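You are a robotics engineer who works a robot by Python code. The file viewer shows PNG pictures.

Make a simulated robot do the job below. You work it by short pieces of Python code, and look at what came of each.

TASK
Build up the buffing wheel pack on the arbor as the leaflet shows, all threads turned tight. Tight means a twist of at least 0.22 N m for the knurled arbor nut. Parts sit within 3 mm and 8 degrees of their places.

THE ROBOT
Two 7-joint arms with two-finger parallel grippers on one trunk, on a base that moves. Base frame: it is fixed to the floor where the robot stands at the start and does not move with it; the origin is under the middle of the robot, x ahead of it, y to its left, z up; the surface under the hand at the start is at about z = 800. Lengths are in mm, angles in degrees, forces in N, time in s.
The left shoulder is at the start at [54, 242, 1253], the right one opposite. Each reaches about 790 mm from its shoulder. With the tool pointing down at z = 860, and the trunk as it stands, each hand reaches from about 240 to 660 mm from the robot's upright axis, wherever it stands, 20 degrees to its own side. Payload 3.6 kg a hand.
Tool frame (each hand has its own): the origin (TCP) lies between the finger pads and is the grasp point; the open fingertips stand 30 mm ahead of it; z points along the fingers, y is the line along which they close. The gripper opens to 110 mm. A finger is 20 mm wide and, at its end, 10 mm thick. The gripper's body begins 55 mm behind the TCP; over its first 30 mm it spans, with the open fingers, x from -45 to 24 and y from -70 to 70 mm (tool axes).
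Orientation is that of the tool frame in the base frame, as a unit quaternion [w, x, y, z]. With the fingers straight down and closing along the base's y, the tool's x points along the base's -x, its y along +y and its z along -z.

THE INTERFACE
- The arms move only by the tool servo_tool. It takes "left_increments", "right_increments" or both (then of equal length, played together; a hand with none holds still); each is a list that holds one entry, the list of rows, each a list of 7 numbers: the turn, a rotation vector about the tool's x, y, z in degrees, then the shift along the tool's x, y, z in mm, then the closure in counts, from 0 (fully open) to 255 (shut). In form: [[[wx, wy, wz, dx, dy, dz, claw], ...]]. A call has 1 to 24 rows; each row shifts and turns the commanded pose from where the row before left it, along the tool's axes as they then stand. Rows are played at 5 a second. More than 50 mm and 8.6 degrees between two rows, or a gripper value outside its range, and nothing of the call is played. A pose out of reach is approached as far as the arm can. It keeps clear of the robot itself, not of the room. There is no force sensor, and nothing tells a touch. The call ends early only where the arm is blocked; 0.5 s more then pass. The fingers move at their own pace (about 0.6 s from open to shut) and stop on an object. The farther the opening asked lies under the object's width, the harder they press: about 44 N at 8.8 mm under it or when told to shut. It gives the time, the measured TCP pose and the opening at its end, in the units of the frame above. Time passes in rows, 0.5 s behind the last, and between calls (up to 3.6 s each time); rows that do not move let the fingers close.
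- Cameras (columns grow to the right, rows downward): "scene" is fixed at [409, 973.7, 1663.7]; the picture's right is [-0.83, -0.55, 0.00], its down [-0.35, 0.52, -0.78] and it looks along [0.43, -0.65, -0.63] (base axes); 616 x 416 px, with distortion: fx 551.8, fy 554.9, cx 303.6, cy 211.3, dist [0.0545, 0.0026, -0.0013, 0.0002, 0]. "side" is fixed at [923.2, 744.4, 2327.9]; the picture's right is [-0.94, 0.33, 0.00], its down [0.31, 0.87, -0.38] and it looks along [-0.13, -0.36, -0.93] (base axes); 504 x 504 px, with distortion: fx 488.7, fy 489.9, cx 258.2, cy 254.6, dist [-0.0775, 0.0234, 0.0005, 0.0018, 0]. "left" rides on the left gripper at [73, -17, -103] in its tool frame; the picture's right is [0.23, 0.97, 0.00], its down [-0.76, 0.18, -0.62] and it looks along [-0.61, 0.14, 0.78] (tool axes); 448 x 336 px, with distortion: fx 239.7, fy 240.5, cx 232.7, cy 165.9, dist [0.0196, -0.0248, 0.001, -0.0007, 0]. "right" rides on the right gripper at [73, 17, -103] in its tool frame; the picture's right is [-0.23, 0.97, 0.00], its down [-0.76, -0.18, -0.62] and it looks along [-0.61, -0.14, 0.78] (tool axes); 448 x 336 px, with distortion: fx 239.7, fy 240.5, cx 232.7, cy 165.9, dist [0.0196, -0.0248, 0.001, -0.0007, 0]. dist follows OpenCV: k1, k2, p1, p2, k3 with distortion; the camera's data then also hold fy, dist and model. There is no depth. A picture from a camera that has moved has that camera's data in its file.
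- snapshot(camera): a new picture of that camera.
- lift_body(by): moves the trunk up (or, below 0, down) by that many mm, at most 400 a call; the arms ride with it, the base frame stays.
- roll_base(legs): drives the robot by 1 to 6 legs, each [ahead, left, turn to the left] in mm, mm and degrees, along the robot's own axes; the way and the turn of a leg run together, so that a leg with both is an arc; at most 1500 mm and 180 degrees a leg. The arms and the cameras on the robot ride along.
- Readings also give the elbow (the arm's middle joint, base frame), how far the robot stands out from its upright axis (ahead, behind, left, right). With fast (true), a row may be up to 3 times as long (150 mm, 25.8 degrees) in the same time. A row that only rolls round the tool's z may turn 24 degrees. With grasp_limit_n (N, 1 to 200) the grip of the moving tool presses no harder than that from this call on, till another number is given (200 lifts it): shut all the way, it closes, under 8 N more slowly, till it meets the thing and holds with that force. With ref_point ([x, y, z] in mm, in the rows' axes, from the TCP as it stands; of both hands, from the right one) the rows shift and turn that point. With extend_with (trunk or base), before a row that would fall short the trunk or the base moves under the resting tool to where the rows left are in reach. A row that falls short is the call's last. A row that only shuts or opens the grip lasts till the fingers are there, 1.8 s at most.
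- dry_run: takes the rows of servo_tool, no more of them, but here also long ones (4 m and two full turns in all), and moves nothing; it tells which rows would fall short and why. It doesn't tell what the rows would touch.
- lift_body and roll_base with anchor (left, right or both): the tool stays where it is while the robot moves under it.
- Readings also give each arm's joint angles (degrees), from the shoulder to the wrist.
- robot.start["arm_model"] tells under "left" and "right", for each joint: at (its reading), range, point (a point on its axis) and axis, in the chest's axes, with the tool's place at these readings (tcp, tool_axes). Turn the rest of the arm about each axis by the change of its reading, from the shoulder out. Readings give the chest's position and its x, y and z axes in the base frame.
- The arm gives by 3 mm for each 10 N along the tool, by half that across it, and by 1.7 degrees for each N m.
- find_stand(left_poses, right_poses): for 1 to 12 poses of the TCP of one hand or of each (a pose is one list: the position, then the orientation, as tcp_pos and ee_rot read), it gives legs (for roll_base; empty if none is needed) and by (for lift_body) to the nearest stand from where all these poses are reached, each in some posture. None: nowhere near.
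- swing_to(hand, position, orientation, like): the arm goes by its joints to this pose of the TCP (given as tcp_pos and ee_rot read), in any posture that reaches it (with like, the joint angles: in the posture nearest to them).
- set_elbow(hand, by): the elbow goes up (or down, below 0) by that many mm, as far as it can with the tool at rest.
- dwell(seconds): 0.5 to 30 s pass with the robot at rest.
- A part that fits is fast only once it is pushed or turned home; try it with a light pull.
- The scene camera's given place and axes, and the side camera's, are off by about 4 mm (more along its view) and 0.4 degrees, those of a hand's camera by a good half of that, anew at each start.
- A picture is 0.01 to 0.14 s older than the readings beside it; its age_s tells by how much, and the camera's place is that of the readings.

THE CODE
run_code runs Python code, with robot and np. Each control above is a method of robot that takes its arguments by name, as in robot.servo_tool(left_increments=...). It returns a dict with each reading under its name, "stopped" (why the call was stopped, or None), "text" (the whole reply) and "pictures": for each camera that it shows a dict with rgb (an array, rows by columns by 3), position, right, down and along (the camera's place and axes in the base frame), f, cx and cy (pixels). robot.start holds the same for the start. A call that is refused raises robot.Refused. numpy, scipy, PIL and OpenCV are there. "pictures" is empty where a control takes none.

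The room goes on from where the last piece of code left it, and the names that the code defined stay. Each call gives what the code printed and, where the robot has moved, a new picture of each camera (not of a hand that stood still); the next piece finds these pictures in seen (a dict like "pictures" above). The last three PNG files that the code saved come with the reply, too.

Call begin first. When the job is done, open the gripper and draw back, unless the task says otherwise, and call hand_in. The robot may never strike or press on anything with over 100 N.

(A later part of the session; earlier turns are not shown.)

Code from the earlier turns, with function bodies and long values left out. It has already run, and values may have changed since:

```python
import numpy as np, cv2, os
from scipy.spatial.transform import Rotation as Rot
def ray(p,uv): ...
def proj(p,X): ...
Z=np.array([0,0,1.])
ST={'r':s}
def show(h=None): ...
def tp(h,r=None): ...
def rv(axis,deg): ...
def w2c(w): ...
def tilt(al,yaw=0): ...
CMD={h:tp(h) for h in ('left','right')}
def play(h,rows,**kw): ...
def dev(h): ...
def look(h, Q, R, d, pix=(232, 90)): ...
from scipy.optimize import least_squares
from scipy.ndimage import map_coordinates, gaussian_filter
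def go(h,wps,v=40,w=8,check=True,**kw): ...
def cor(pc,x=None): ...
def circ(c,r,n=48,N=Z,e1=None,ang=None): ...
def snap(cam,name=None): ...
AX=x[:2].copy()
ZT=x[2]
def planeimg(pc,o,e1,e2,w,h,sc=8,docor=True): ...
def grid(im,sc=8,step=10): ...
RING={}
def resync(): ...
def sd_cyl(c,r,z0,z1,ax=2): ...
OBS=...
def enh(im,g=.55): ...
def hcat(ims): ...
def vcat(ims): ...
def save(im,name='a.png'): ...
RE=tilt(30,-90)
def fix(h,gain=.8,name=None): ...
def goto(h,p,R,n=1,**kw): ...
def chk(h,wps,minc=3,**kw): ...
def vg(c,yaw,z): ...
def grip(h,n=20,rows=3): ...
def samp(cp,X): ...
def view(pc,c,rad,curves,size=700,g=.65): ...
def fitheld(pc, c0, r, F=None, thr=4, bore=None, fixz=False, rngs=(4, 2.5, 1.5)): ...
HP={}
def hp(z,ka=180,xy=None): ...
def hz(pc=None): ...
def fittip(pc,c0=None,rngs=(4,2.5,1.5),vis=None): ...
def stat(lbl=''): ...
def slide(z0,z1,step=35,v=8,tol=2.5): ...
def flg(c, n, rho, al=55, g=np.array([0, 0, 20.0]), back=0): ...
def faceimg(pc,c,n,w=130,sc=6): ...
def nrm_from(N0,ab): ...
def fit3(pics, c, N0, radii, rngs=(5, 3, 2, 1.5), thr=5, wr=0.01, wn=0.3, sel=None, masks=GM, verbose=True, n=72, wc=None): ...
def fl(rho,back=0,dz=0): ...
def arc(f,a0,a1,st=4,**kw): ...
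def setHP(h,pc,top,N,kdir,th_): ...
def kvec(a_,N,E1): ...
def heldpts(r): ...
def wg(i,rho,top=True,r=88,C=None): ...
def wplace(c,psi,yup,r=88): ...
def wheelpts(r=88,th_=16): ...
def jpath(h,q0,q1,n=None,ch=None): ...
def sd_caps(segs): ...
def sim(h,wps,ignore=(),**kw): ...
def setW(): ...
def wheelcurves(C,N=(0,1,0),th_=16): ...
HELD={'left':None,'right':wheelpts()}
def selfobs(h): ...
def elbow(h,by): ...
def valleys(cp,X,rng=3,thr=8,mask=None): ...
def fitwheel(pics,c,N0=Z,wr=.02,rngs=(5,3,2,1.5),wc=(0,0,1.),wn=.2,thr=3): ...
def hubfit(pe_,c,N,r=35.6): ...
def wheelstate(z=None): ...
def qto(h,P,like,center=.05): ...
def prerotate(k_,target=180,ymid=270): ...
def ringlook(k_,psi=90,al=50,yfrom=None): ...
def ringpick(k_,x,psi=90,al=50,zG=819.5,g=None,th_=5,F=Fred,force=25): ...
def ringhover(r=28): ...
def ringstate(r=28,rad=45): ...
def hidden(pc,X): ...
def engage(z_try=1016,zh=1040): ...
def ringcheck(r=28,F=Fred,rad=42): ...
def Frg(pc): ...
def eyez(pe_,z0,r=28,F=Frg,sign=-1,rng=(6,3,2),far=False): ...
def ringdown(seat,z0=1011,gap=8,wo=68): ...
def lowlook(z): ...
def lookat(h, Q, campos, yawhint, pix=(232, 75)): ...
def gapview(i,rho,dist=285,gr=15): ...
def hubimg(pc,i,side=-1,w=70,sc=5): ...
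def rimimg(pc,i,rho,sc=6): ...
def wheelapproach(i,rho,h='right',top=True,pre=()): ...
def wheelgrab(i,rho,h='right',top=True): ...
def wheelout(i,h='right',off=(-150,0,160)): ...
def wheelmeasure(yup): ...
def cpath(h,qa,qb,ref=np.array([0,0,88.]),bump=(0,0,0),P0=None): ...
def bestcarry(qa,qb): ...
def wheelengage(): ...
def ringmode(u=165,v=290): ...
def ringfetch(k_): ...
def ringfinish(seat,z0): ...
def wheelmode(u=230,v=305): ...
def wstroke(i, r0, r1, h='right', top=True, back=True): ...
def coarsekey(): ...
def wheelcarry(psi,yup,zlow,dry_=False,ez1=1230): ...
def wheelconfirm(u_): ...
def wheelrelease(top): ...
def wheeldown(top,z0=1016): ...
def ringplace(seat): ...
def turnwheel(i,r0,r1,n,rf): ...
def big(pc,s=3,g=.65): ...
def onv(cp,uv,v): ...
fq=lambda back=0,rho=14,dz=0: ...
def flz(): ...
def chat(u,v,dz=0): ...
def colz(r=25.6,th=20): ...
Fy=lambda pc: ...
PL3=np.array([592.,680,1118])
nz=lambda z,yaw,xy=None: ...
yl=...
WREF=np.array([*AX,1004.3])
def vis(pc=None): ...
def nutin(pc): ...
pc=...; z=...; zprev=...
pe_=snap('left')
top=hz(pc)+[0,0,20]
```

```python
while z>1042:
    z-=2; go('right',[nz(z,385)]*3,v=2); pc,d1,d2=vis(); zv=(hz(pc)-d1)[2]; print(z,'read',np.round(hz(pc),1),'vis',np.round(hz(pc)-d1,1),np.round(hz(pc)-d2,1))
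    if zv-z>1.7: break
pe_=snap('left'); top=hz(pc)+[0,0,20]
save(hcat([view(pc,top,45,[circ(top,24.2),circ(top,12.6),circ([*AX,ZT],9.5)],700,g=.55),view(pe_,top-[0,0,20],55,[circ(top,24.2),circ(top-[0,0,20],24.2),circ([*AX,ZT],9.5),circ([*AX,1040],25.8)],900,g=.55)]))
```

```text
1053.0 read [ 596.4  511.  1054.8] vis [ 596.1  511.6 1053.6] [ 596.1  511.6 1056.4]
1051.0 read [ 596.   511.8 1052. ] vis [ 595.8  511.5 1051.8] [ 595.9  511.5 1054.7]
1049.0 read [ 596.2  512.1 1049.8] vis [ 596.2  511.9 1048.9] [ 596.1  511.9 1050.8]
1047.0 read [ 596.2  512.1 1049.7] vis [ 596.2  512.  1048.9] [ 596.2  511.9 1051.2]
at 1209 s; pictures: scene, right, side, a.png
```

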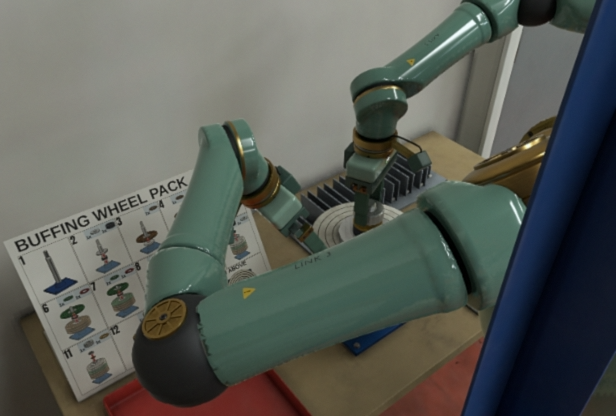

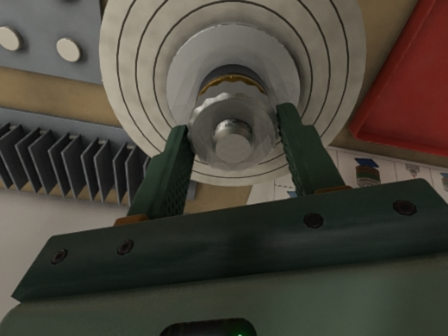

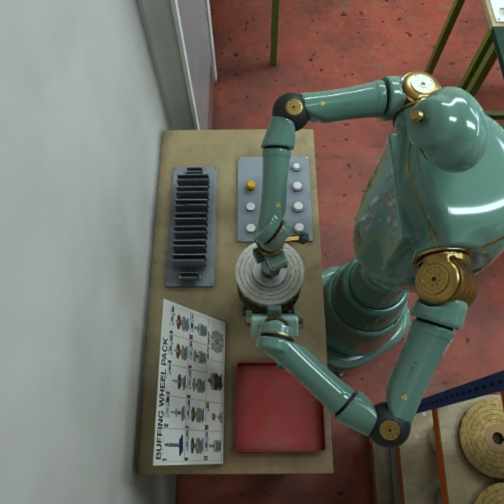

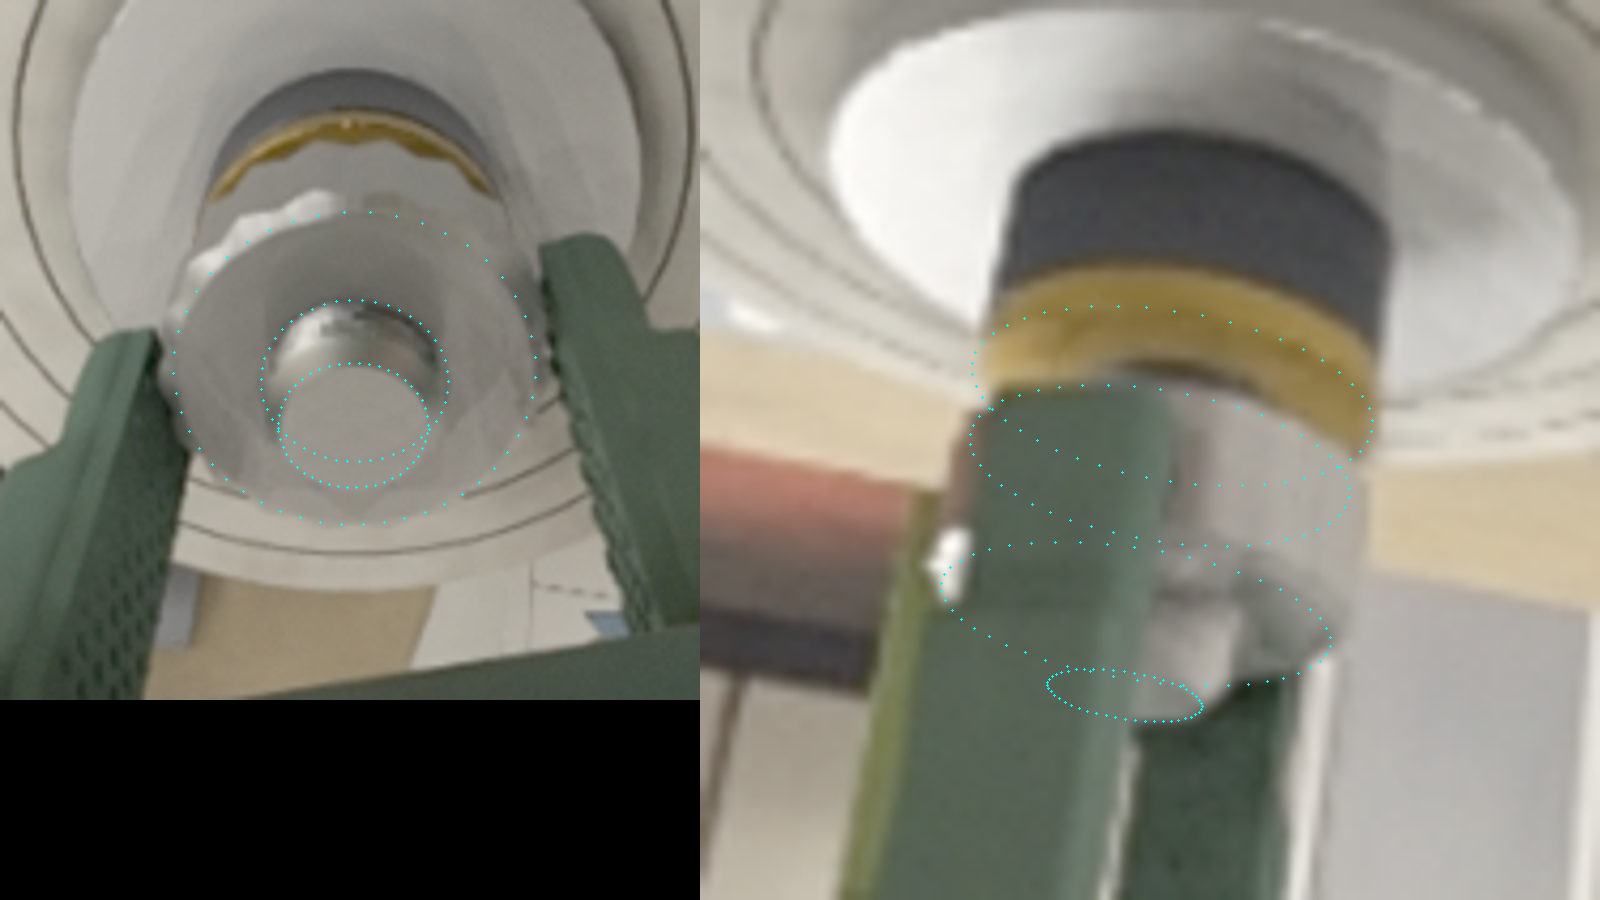

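```python
NS={'yaw':385,'z':1047.0,'tot':0}
def yawlag():
    d=dev('right'); return d[1][2]
def nstate(lbl=''):
    pc,d1,d2=vis(); h_=hz(pc); pcm,Rc=CMD['right']; w_=np.degrees(Rot.from_matrix(pc['tf'][1]@Rc.T).as_rotvec())
    print(lbl,'yaw',round(NS['yaw']),'tot',round(NS['tot']),'cmd z',round(NS['z'],1),'read',np.round(h_,1),'vis',np.round(h_-d1,1),'rot',np.round(w_,2).tolist(),'J7',ST['r']['right_joint angles'][6],'w',ST['r']['right_width']); return pc,(h_-d1)[2],w_[2]
def nturn(da,pitch=2.5,w=6):
    n=max(1,int(np.ceil(abs(da)/w))); y0,z0=NS['yaw'],NS['z']
    wps=[nz(z0-pitch*da/360*t,y0-da*t) for t in np.linspace(0,1,n+1)[1:]]
    go('right',wps+[wps[-1]],w=8.5,check=False); NS.update(yaw=y0-da,z=z0-pitch*da/360,tot=NS['tot']+da)
nstate('start')
for i in range(4):
    nturn(75); pc,zv,lag=nstate()
    if abs(lag)>1.2: break
```

```text
start yaw 385 tot 0 cmd z 1047.0 read [ 596.2  512.1 1049.7] vis [ 596.2  511.9 1048.9] rot [-0.11, 0.08, 0.01] J7 -141.8 w 54.0
 yaw 310 tot 75 cmd z 1046.5 read [ 597.8  511.6 1048.9] vis [ 596.3  512.1 1048.4] rot [0.0, 0.09, -0.29] J7 -68.3 w 54.0
 yaw 235 tot 150 cmd z 1046.0 read [ 595.8  511.5 1049.4] vis [ 596.5  512.1 1047.9] rot [0.06, 0.07, -0.12] J7 3.0 w 54.0
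 yaw 160 tot 225 cmd z 1045.4 read [ 596.   511.5 1048.6] vis [ 596.5  511.9 1047.6] rot [0.09, -0.01, -0.16] J7 72.4 w 54.0
 yaw 85 tot 300 cmd z 1044.9 read [ 596.9  513.  1047.8] vis [ 596.3  511.9 1047.2] rot [0.06, -0.06, 0.06] J7 141.0 w 54.0
at 1221 s; pictures: scene, right, side
```

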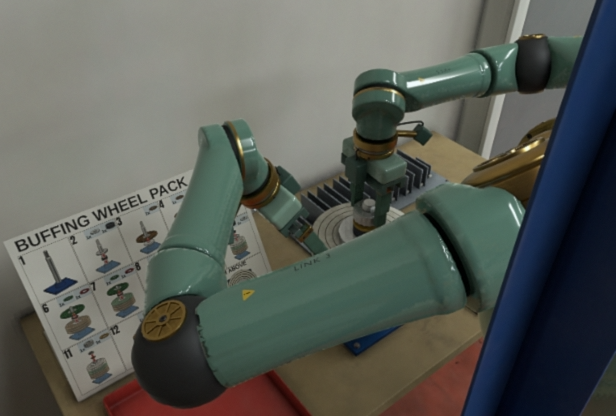

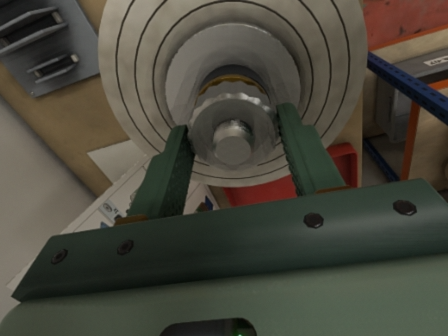

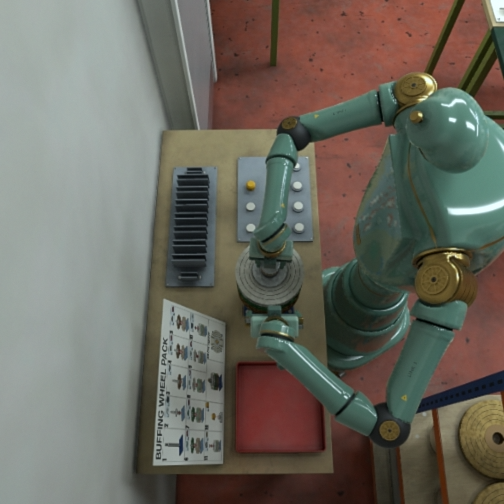

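```python
def rewind(zv,yaw=390,force=15):
    # unload, let go, roll back, take hold again
    NS['z']=zv; go('right',[nz(zv,NS['yaw'])]*2,v=2,check=False); play('right',[[0,0,0,0,0,0,w2c(68)]]*3)
    HP['c']=np.array([0,0,HP['c'][2]]); go('right',[nz(zv,NS['yaw'])],check=False)
    da=yaw-NS['yaw']; n=int(np.ceil(da/22)); play('right',[[0,0,-da/n,0,0,0,w2c(68)]]*n+[[0,0,0,0,0,0,w2c(68)]]); NS['yaw']=yaw
    go('right',[nz(zv,yaw)]*2,check=False); pc,d1,d2=vis(); e=hz(pc)-d1-[*AX,zv]
    p,R=CMD['right']; CMD['right']=(p+.7*e,R); go('right',[nz(zv,yaw)]*2,check=False); print('regrip err',np.round(e,1))
    w=grip('right',force); assert 48<w<57,w
pc,zv,lag=nstate(); rewind(zv); pc,zv,lag0=nstate('held')
for i in range(4):
    nturn(76,2); pc,zv,lag=nstate()
    if abs(lag-lag0)>.7: break
```

```text
yaw 85 tot 300 cmd z 1044.9 read [ 596.9  513.  1047.8] vis [ 596.3  511.9 1047.2] rot [0.06, -0.06, 0.06] J7 141.0 w 54.0
regrip err [-0.2 -0.5  3.1]
grip width 53.8 dev (array([-0.4,  0.1,  1.6]), [0.07, -0.26, -0.01])
held yaw 390 tot 300 cmd z 1047.2 read [ 596.5  511.7 1048.2] vis [ 596.5  512.  1047.6] rot [0.04, -0.3, -0.04] J7 -145.4 w 53.8
 yaw 314 tot 376 cmd z 1046.7 read [ 596.2  511.3 1047.9] vis [ 596.4  511.9 1047.1] rot [-0.13, -0.03, -0.02] J7 -71.0 w 53.8
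 yaw 238 tot 452 cmd z 1046.3 read [ 596.3  510.4 1047.4] vis [ 596.3  511.9 1046.7] rot [-0.13, 0.06, -0.56] J7 2.5 w 53.8
 yaw 162 tot 528 cmd z 1045.9 read [ 596.5  512.  1047.1] vis [ 596.3  512.  1046.4] rot [-0.07, -0.1, -0.1] J7 73.0 w 53.8
 yaw 86 tot 604 cmd z 1045.5 read [ 596.3  512.1 1046.5] vis [ 596.4  512.  1046.1] rot [-0.06, -0.11, -0.37] J7 141.7 w 53.8
at 1241 s; pictures: scene, side
```

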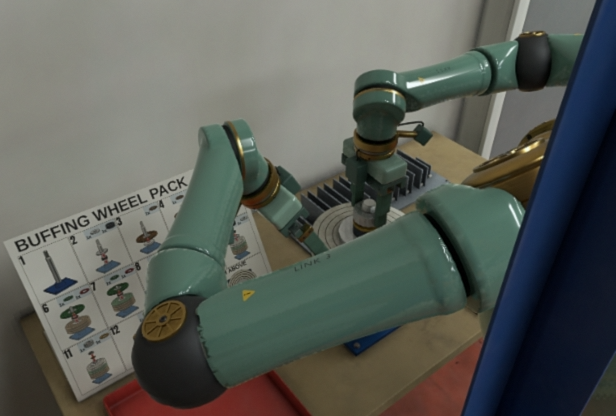

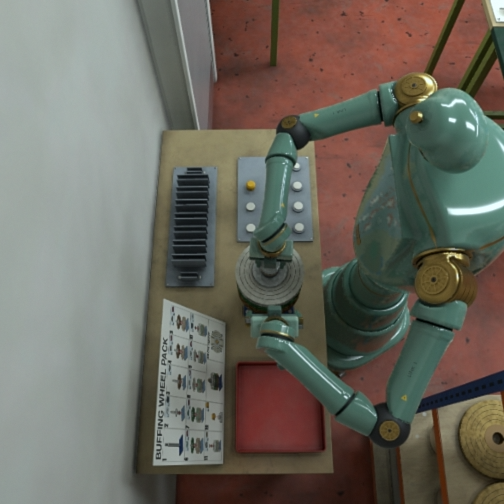

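```python
NS['true']=1045.7
def gapim():
    pe_=snap('left'); return grid(enh(planeimg(pe_,[AX[0],AX[1]+26,1047],[-1,0,0],Z,70,60,8),.6),8)
def knurl(pc):
    return enh(cv2.resize(pc['rgb'][72:180,178:290],None,fx=3.2,fy=3.2,interpolation=cv2.INTER_CUBIC),.55)
G=[gapim()]; K=[]
for s_ in range(2):
    rewind(NS['true']); pc,zv0,lag0=nstate('held'); row=[knurl(pc)]
    for i in range(4):
        nturn(76,2); pc,zv,lag=nstate(); row.append(knurl(pc))
        if abs(lag)>1: break
    NS['true']+=zv-zv0; print('true',NS['true']); G.append(gapim()); K.append(hcat(row))
    if abs(lag)>1: break
save(vcat([hcat(G)]+K))
```

```text
regrip err [-0.6  0.5  2.4]
grip width 54.2 dev (array([ 0.7, -1. , -0.1]), [-0.02, 0.2, -0.35])
held yaw 390 tot 604 cmd z 1045.7 read [ 597.   511.5 1046.2] vis [ 596.5  512.1 1045.8] rot [0.04, 0.24, -0.33] J7 -145.6 w 54.2
 yaw 314 tot 680 cmd z 1045.3 read [ 597.4  511.  1045.6] vis [ 596.5  511.9 1045.4] rot [0.17, -0.04, -0.6] J7 -69.8 w 54.2
 yaw 238 tot 756 cmd z 1044.9 read [ 595.9  511.2 1046.2] vis [ 596.2  511.8 1045. ] rot [0.07, -0.04, -0.48] J7 3.4 w 54.2
 yaw 162 tot 832 cmd z 1044.4 read [ 594.9  511.7 1046. ] vis [ 596.2  512.1 1044.7] rot [-0.06, 0.19, -0.68] J7 74.5 w 54.2
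 yaw 86 tot 908 cmd z 1044.0 read [ 597.   511.6 1044.8] vis [ 596.4  512.2 1044.3] rot [0.27, 0.08, -0.76] J7 143.9 w 54.2
true 1044.1063331704383
regrip err [-0.6 -0.4  1.5]
grip width 53.6 dev (array([0.4, 0.3, 1.2]), [0.02, -0.16, -0.58])
held yaw 390 tot 908 cmd z 1044.1 read [ 597.5  512.8 1045.4] vis [ 596.7  512.1 1044.5] rot [0.06, -0.15, -0.56] J7 -144.7 w 53.6
 yaw 314 tot 984 cmd z 1043.7 read [ 596.8  511.3 1044.9] vis [ 596.5  511.8 1044.1] rot [-0.05, -0.03, -0.75] J7 -70.2 w 53.6
 yaw 238 tot 1060 cmd z 1043.3 read [ 595.3  511.5 1043.5] vis [ 596.1  511.7 1043.7] rot [-0.06, 0.08, -0.53] J7 3.2 w 53.6
 yaw 162 tot 1136 cmd z 1042.8 read [ 595.9  511.8 1043.6] vis [ 596.2  512.1 1043.5] rot [0.18, 0.04, -0.76] J7 75.7 w 53.8
 yaw 86 tot 1212 cmd z 1042.4 read [ 595.5  511.8 1043.1] vis [ 596.5  512.2 1043.1] rot [0.11, -0.02, -0.87] J7 144.3 w 53.8
true 1042.6660247843845
at 1282 s; pictures: scene, right, side, a.png
```

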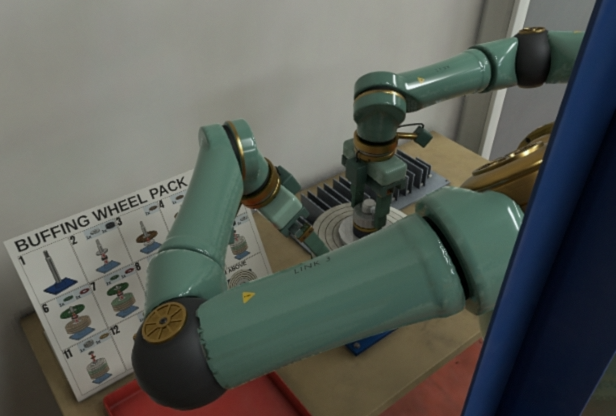

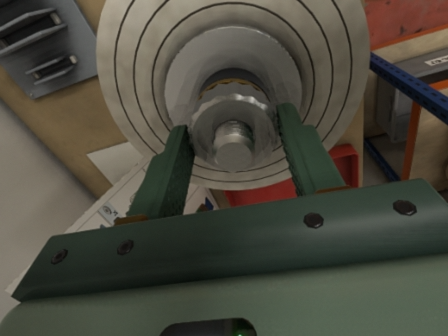

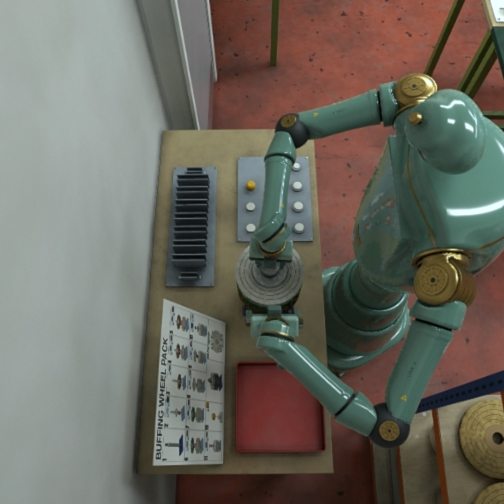

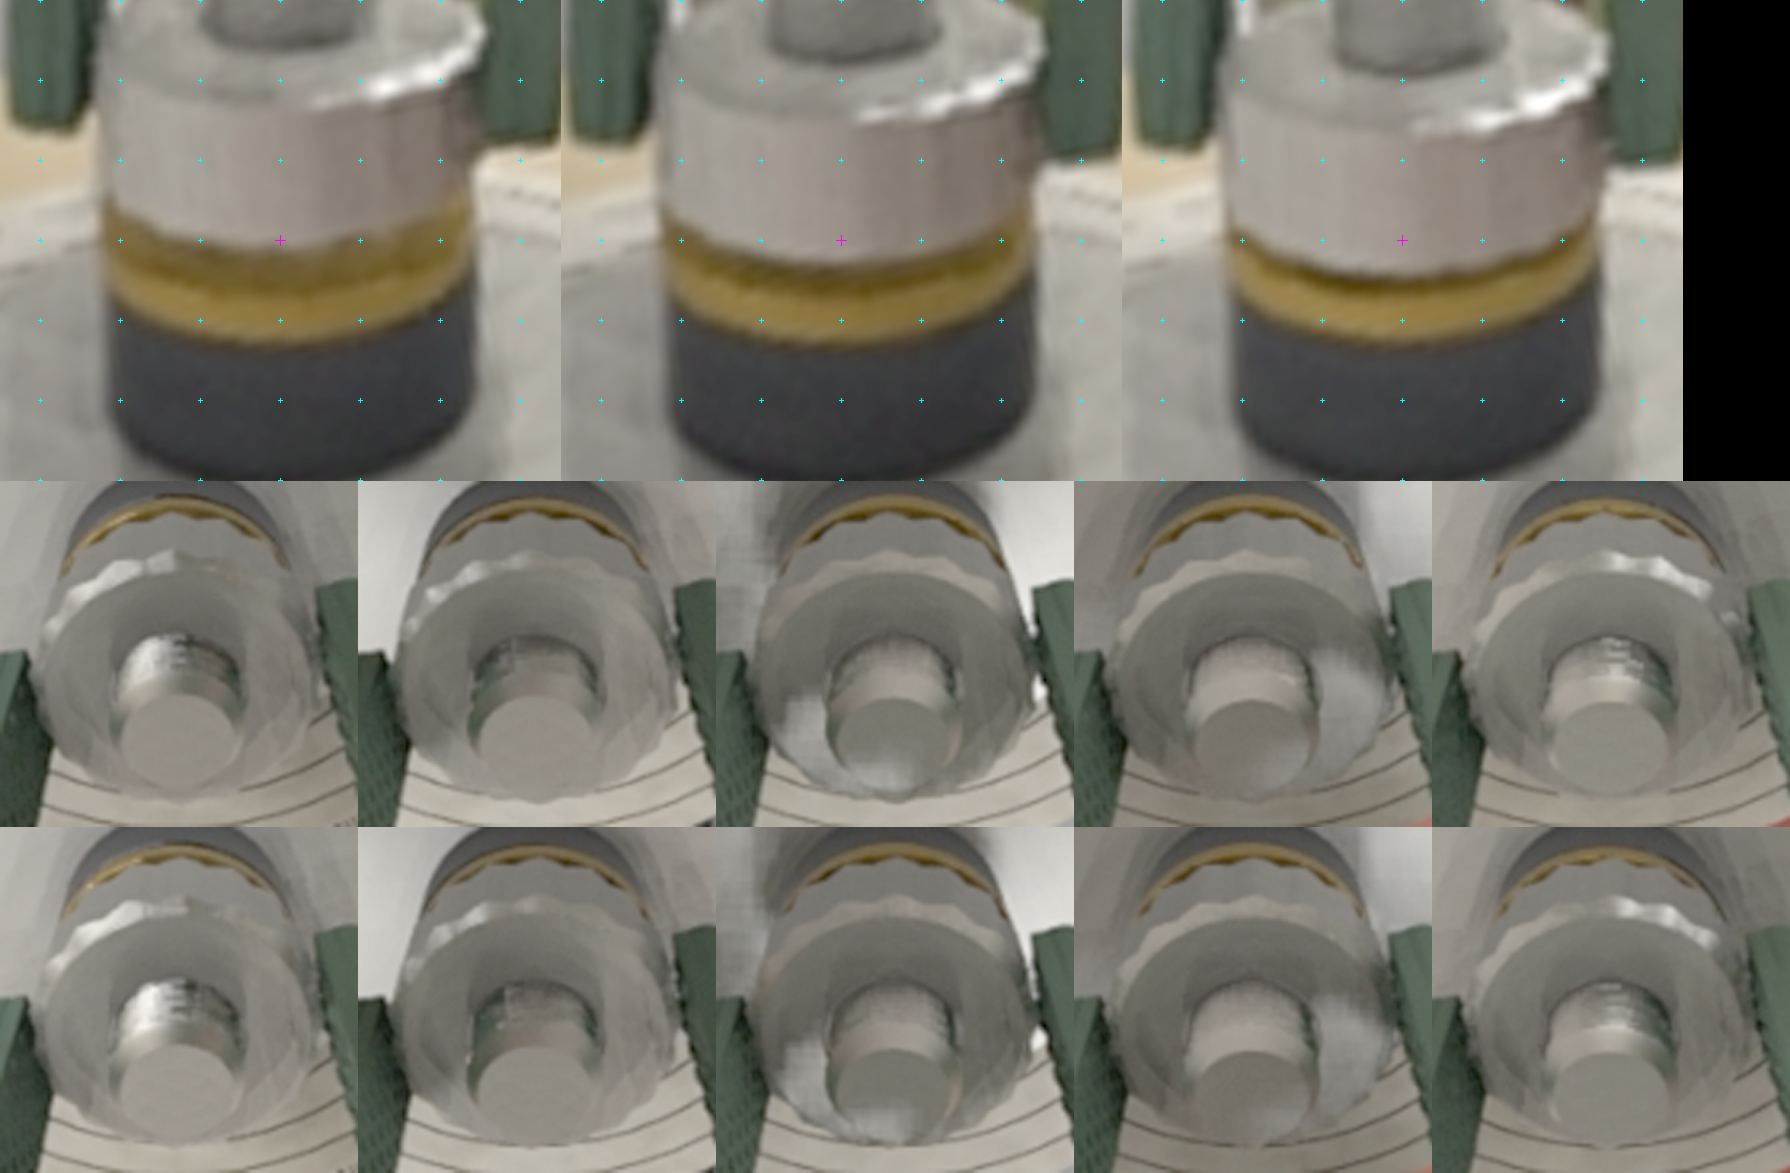

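```python
def knphase(pc):
    # phase of the 18 teeth in the hand's frame, from the nut's lower edge and from its chamfer
    cp=cor(pc); pt,Rt=pc['tf']; a0=np.degrees(np.arctan2(17,73)); A=np.radians(a0+np.linspace(-50,50,201)); out=[]
    for r_,zz in ((26.6,HP['c'][2]-.5),(26.6,HP['c'][2]-18.2)):
        S=0
        for dr in (-.6,0,.6):
            X=pt+np.c_[(r_+dr)*np.cos(A),(r_+dr)*np.sin(A),np.full(len(A),zz)]@Rt.T; S=S+samp(cp,X[None])[0]
        s_=S@[0,0,1.]; s_=s_-gaussian_filter(s_,22,mode='nearest'); f_=(s_*np.hanning(len(A))*np.exp(-18j*A)).sum()
        out.append((round(float(-np.degrees(np.angle(f_))/18),1),round(float(abs(f_))/100,1)))
    return out
rewind(NS['true']); pc,zv0,lag0=nstate('held'); print(knphase(pc)); row=[knurl(pc)]
for i in range(10):
    nturn(30,1.9); pc,zv,lag=nstate(); print('   ',knphase(pc)); row.append(knurl(pc))
    if lag-lag0>.6: break
NS['true']+=zv-zv0; print('true',NS['true']); save(vcat([hcat([gapim()]+row[:3]),hcat(row[3:8]),hcat(row[-3:])]))
```

```text
regrip err [0.8 0.5 2.7]
grip width 53.3 dev (array([1. , 0.4, 0.5]), [0.18, 0.04, -0.58])
held yaw 390 tot 1212 cmd z 1042.7 read [ 597.3  512.3 1043.6] vis [ 597.   512.3 1042.9] rot [0.12, 0.02, -0.64] J7 -144.8 w 53.3
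[(-2.1, 19.9), (-3.6, 17.6)]
 yaw 360 tot 1242 cmd z 1042.5 read [ 597.5  511.6 1043.5] vis [ 597.1  511.9 1042.7] rot [0.1, -0.03, -0.9] J7 -115.0 w 53.3
    [(-2.0, 20.7), (-3.8, 17.5)]
 yaw 330 tot 1272 cmd z 1042.3 read [ 597.6  511.1 1043.5] vis [ 597.   511.5 1042.6] rot [0.1, -0.16, -1.11] J7 -84.9 w 53.3
    [(-2.0, 20.2), (-4.6, 16.1)]
 yaw 300 tot 1302 cmd z 1042.2 read [ 597.2  510.3 1043.5] vis [ 596.7  511.3 1042.3] rot [0.05, 0.05, -0.98] J7 -55.9 w 53.3
    [(-2.2, 18.3), (-4.0, 8.3)]
 yaw 270 tot 1332 cmd z 1042.0 read [ 596.5  510.5 1043.4] vis [ 596.3  511.4 1042.2] rot [0.02, 0.21, -0.69] J7 -27.2 w 53.3
    [(-2.3, 23.9), (-1.4, 6.9)]
 yaw 240 tot 1362 cmd z 1041.9 read [ 595.3  511.3 1042.6] vis [ 596.   511.5 1042.1] rot [0.2, -0.03, -0.78] J7 2.2 w 53.3
    [(-2.5, 21.7), (-1.5, 7.9)]
 yaw 210 tot 1392 cmd z 1041.7 read [ 595.1  510.9 1042.6] vis [ 595.9  511.9 1042. ] rot [0.05, 0.05, -0.83] J7 30.6 w 53.3
    [(-2.7, 23.5), (-2.3, 10.8)]
 yaw 180 tot 1422 cmd z 1041.6 read [ 596.   511.2 1041.9] vis [ 596.   512.1 1042. ] rot [0.33, -0.1, -0.85] J7 59.1 w 53.6
    [(-3.3, 23.1), (-3.4, 8.8)]
 yaw 150 tot 1452 cmd z 1041.4 read [ 596.6  511.5 1044. ] vis [ 597.   511.7 1042.6] rot [0.05, 0.02, -0.63] J7 86.7 w 53.8
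    [(7.0, 15.7), (7.2, 6.5)]
 yaw 120 tot 1482 cmd z 1041.2 read [ 596.8  512.  1044.6] vis [ 596.7  511.5 1044. ] rot [0.12, -0.07, 0.0] J7 113.8 w 53.2
    [(-2.0, 23.1), (-1.7, 7.4)]
true 1043.8197226527195
at 1304 s; pictures: scene, right, side, a.png
```

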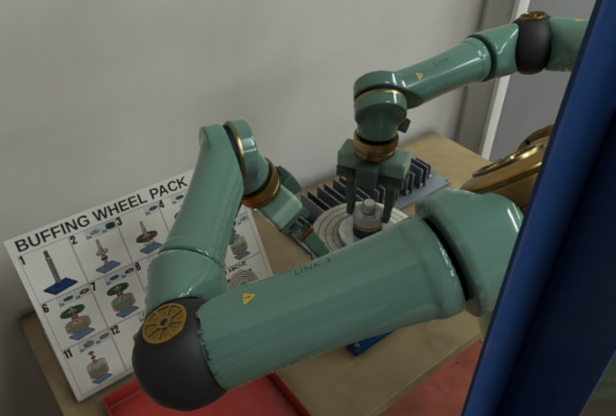

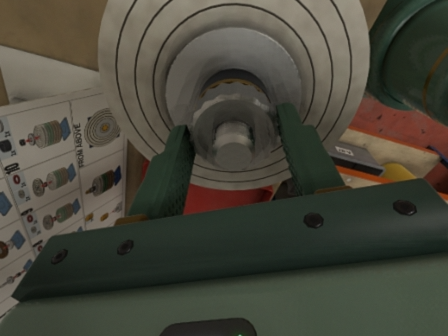

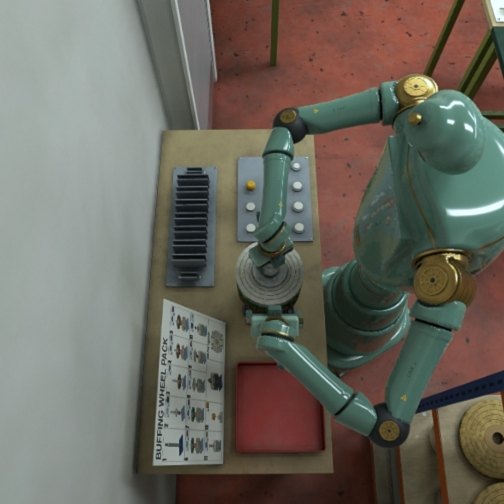

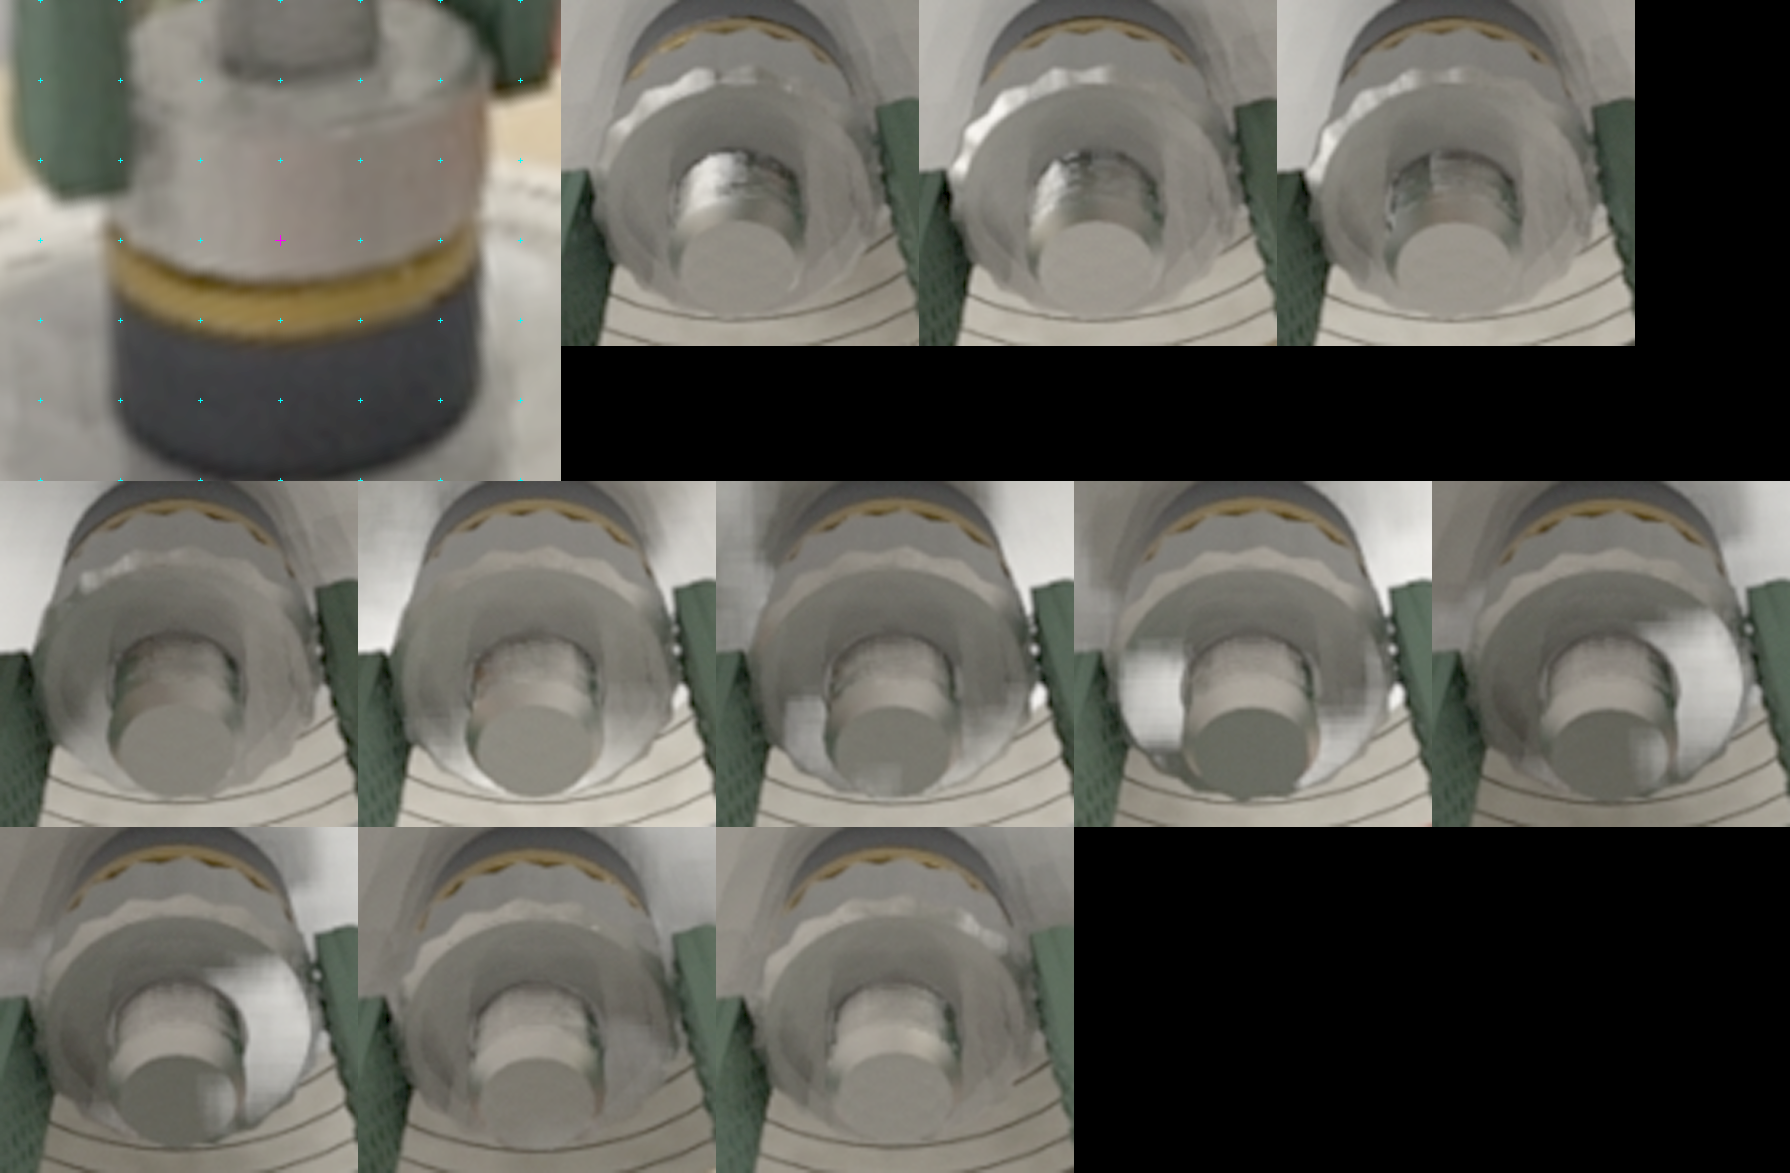

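```python
def relrot(pa,pb):
    # the turn of the hand between two pictures, from the far background
    ga=cv2.cvtColor(pa['rgb'],cv2.COLOR_RGB2GRAY); gb=cv2.cvtColor(pb['rgb'],cv2.COLOR_RGB2GRAY)
    m=np.zeros_like(ga); m[5:200,5:120]=255; m[5:170,350:443]=255; m[5:100,120:350]=255; m[60:100,190:280]=0
    p0=cv2.goodFeaturesToTrack(ga,300,.01,5,mask=m); p1,st,er=cv2.calcOpticalFlowPyrLK(ga,gb,p0,None,winSize=(15,15),maxLevel=2)
    p0=p0[st[:,0]==1,0]; p1=p1[st[:,0]==1,0]; ca=cor(pa); d=ray(ca,p0)
    t=(1004.3-ca['position'][2])/d[:,2]; X=ca['position']+d*t[:,None]; onw=np.linalg.norm(X[:,:2]-AX,axis=1)<96
    t2=np.where(d[:,2]<-.1,(860-ca['position'][2])/np.minimum(d[:,2],-.1),1500); X=np.where(onw[:,None],X,ca['position']+d*t2[:,None]); pt=pa['tf'][0]
    def res(y): return (proj(ca,(X-pt-y[3:])@Rot.from_rotvec(np.radians(y[:3])).as_matrix()+pt)-p1).ravel()
    so=least_squares(res,np.zeros(6),loss='cauchy',f_scale=.2); return np.round(so.x,2),len(p0),round(float(np.median(np.abs(so.fun))),2)
pa=snap('right'); qa=ST['r']['right_joint angles']; print(qa,dev('right'))
play('right',[[0,0,0,0,0,0,w2c(66)]]*4); pb=snap('right'); print(ST['r']['right_joint angles'],dev('right')); print(relrot(pa,pb))
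p,R=CMD['right']; go('right',[(p+[0,0,50],R)]*2,v=12)
PL4=np.array([592.,668,1065]); 
R4=tilt(-45,270) if False else RE
print(RE)
```

```text
[80.3, 0.2, -94.2, 84.7, -133.0, 102.1, 113.8] (array([ 0.7, -0. ,  2.4]), [0.17, -0.16, 0.08])
[80.1, 0.3, -94.1, 84.7, -133.2, 102.1, 114.8] (array([-0.2, -1.5,  3.7]), [0.06, -0.12, -1.13])
(array([ 0.1,  0.2, -1.2,  1. , -0.6, -1.7]), 183, 0.17)
[[-0.   1.   0. ]
 [ 0.9  0.  -0.5]
 [-0.5  0.  -0.9]]
at 1307 s; pictures: scene, right, side
```

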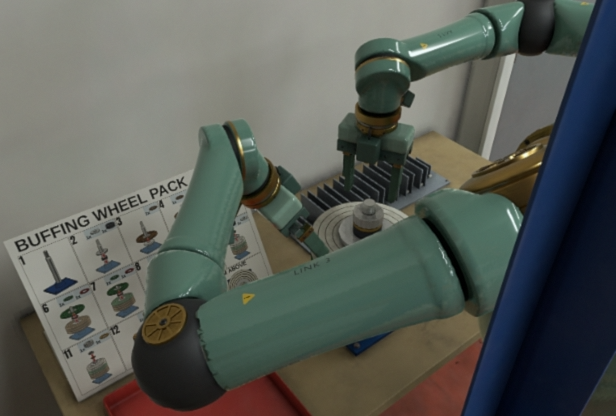

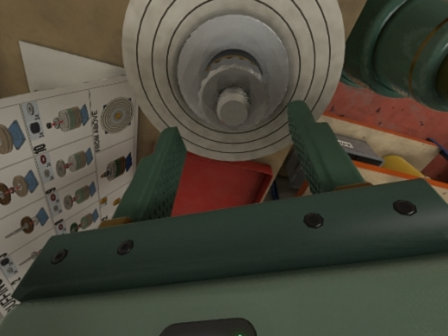

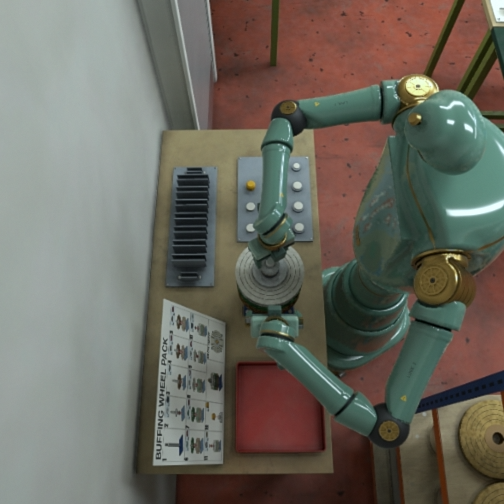

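```python
HELD['right']=None; OBS['collar']=sd_cyl(AX,28,1015,1061); pcn=snap('right')
p,R=CMD['right']; wps=[(p+[0,0,25],R),(p+[15,-150,30],R)]; chk('right',wps); go('right',wps,v=25)
R45=rv([1,0,0],-15)@RE; print(R45[:,2]); P5=np.array([590,640,1050.]); chk('left',[(P5+[0,25,20],R45),(P5,R45)],minc=8,lim=40); go('left',[(P5+[0,25,20],R45),(P5,R45),(P5,R45)],v=20); pe_=snap('left'); print(cor(pe_)['position'])
im=grid(enh(planeimg(pe_,[AX[0],AX[1]+24,1045],[-1,0,0],Z,110,90,10),.6),10); save(im)
```

```text
sim rows 8 err 0.0 margin 24 minJ6 101 q [  94   27  -96  107 -121  101  108] []
[ 0.  -0.7 -0.7]
sim rows 5 err 0.0 margin 31 minJ6 71 q [  34   58  -50  107 -100   71   98] ['fing-stack:28.8@4']
[ 572.3  760.1 1070.3]
at 1311 s; pictures: scene, right, left, side, a.png
```

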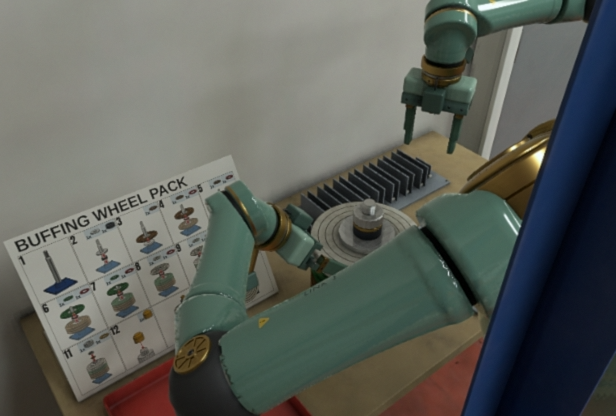

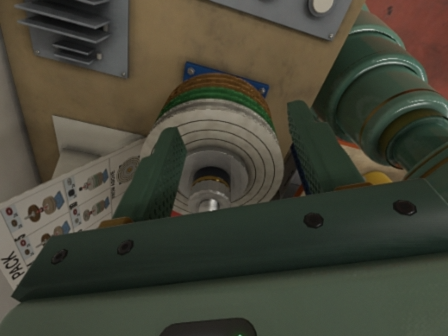

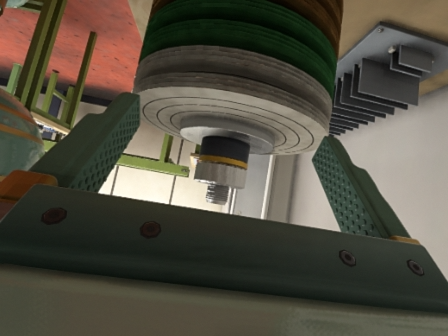

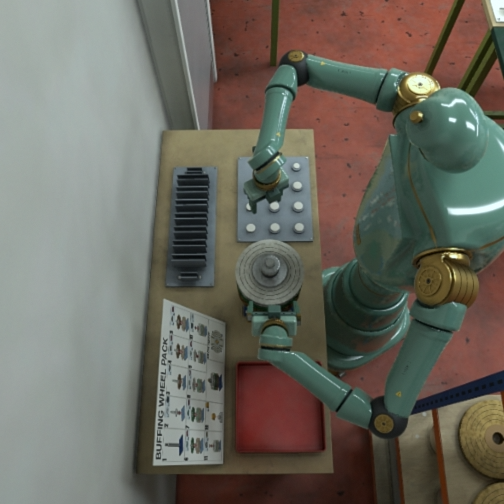

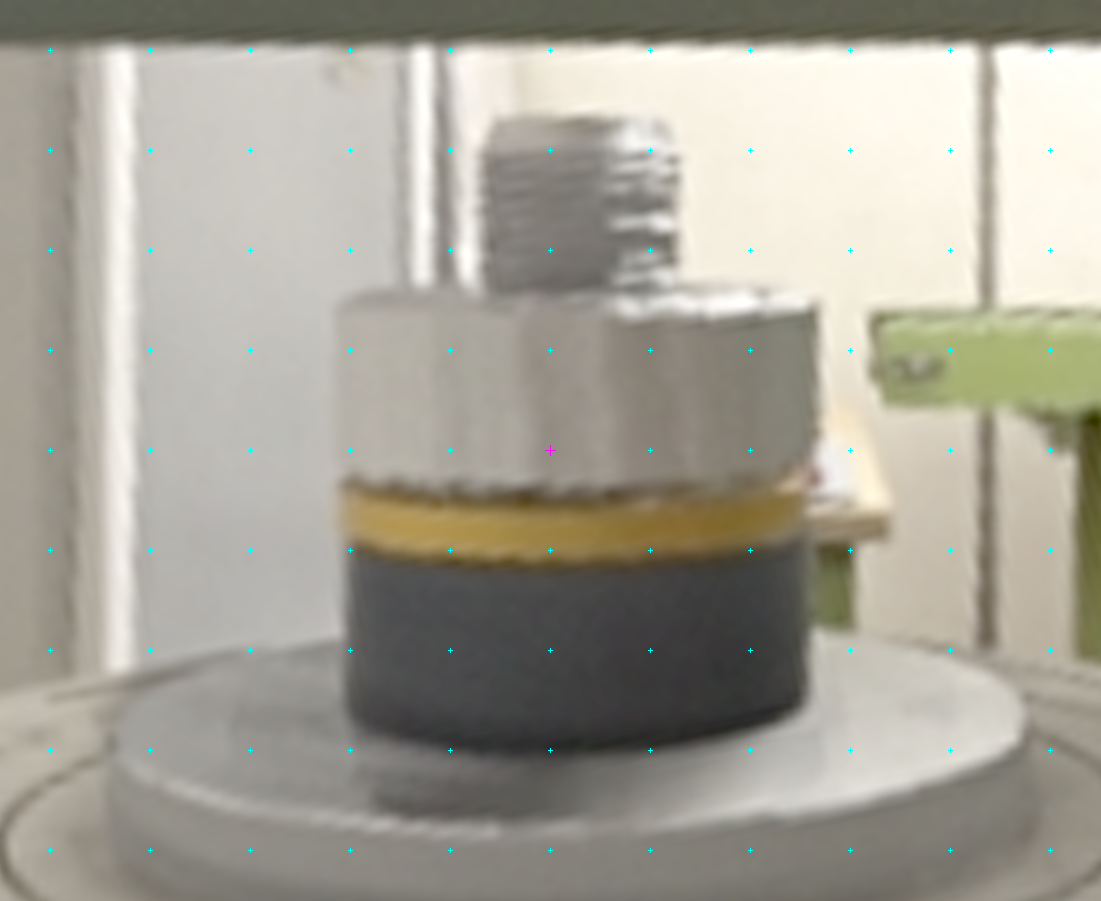

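```python
go('left',[(P5+[0,25,20],R45),(PL3,RE)])
c=RING['c']; CP=[]
wps=[vg([640,200],150,1050),vg(c,180,930)+(w2c(56),),vg(c,180,885)]; chk('right',wps); go('right',wps); goto('right',*wps[-1]); CP.append(snap('right')); show('right')
for R_ in (tilt(28,200),tilt(22,280)):
    P_=(look('right',[*c[:2],822],R_,200,pix=(232,110)),R_); o=sim('right',[P_],lim=30)
    if o['err']<1 and o['margin']>3 and (not o['clear'] or o['clear'][0][0]>8): go('right',[vg(c,200,910),P_]); goto('right',*P_); CP.append(snap('right'))
C0=np.array([655.3,120,833.])
save(hcat([view(pc,C0-[0,0,10],32,[circ(C0,10.5),circ(C0-[0,0,4],16),circ([*C0[:2],808],16)],600,g=.6) for pc in CP]))
```

```text
sim rows 16 err 0.0 margin 36 minJ6 61 q [  65   43 -106   73 -118   61   20] ['fing-c:22.9@15']
right T [655.4 119.6 885. ] x [1.0, -0.001, -0.0] z [-0.0, 0.002, -1.0] w 56.0 J [63.8, 43.6, -103.0, 73.6, -120.0, 63.0, 19.9] elb [ 451.4    4.5 1251.7]
base [205.5 440.5] -19.2 chest [ 220.7  441.5 1372.9] t 1317.0 stopped None
sim rows 5 err 26.5 margin 15 minJ6 69 q [  67   12 -121   22  -97   95  -39] ['fing-c:22.9@0']
sim rows 13 err 0.0 margin 21 minJ6 65 q [  75   28 -126   78 -136   74  -52] ['fing-c:22.5@1']
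at 1321 s; pictures: scene, right, left, side, a.png
```

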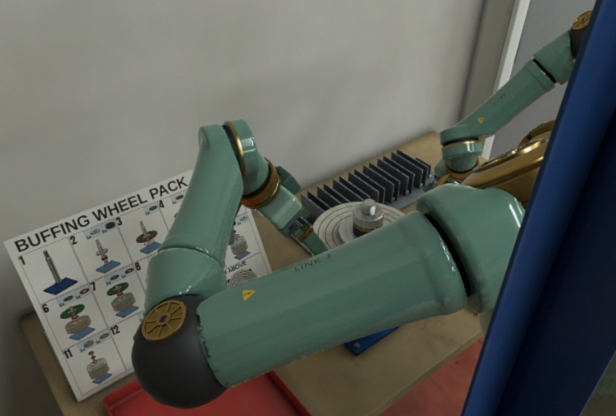

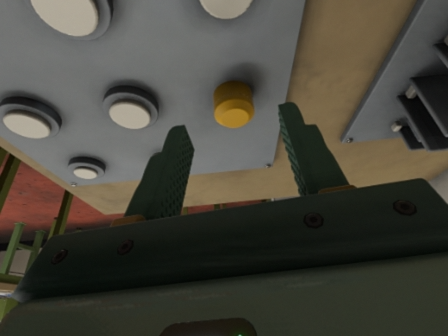

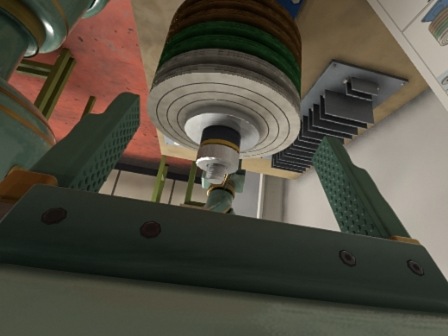

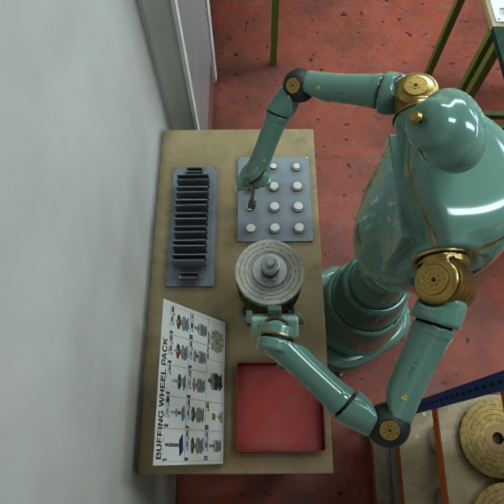

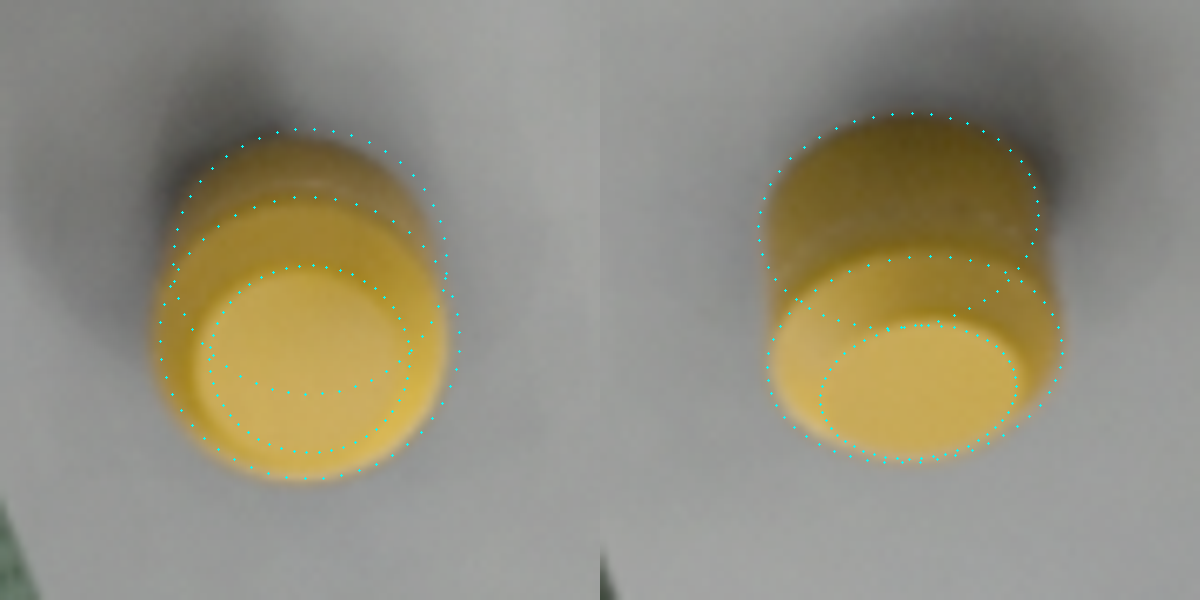

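```python
cc=np.array([655.4,120.5]); wps=[vg(cc,240,905),vg(cc,180,890),vg(cc,180,872)]; chk('right',wps); go('right',wps); goto('right',*wps[-1]); go('right',[vg(cc,180,842.3)]*2,v=8); print(dev('right')); zg=tp('right')[0][2]
w=grip('right',25); assert 28<w<34
go('right',[vg(cc,180,868)],v=5); print(dev('right'),ST['r']['right_width']); go('right',[vg(cc,180,950)]*2,v=30); OBS.pop('c'); pc=snap('right'); pt,Rt=pc['tf']; c0_=pt+Rt@[0,0,zg-833]
c3,N3,r3=fit3([pc],c0_,-Rt[:,2],[(11.3,0,0),(16,-1,-25),(16,0,-4.7)],wr=2,wn=30,sel=lambda p_,X,i:(np.abs((X-X.mean(0))@Rt[:,1])<13.5)); print(np.round(Rt.T@(c3-c0_),1),zg)
save(view(pc,c3-[0,0,10],32,[circ(c3,r3[0]),circ(c3-[0,0,25],16),circ(c3-[0,0,4.7],16)],700,g=.6))
```

```text
sim rows 15 err 0.0 margin 20 minJ6 62 q [  60   42  -99   71 -122   64   18] ['fing-c:12.6@14']
(array([0.1, 0.2, 2.6]), [-0.02, 0.11, -0.26])
grip width 30.7 dev (array([ 0. , -0.1,  2.2]), [0.09, 0.13, -0.15])
(array([ 0.2, -0.5,  1. ]), [0.09, 0.13, -0.04]) 30.7
c [653.62, 119.82, 939.71] N [0.001, -0.002, 1.0] r [10.98, 15.84, 15.94] [62, 23, 38] med 0.13
[-0.7 -0.1 -2.1] 844.9
at 1332 s; pictures: scene, right, side, a.png
```

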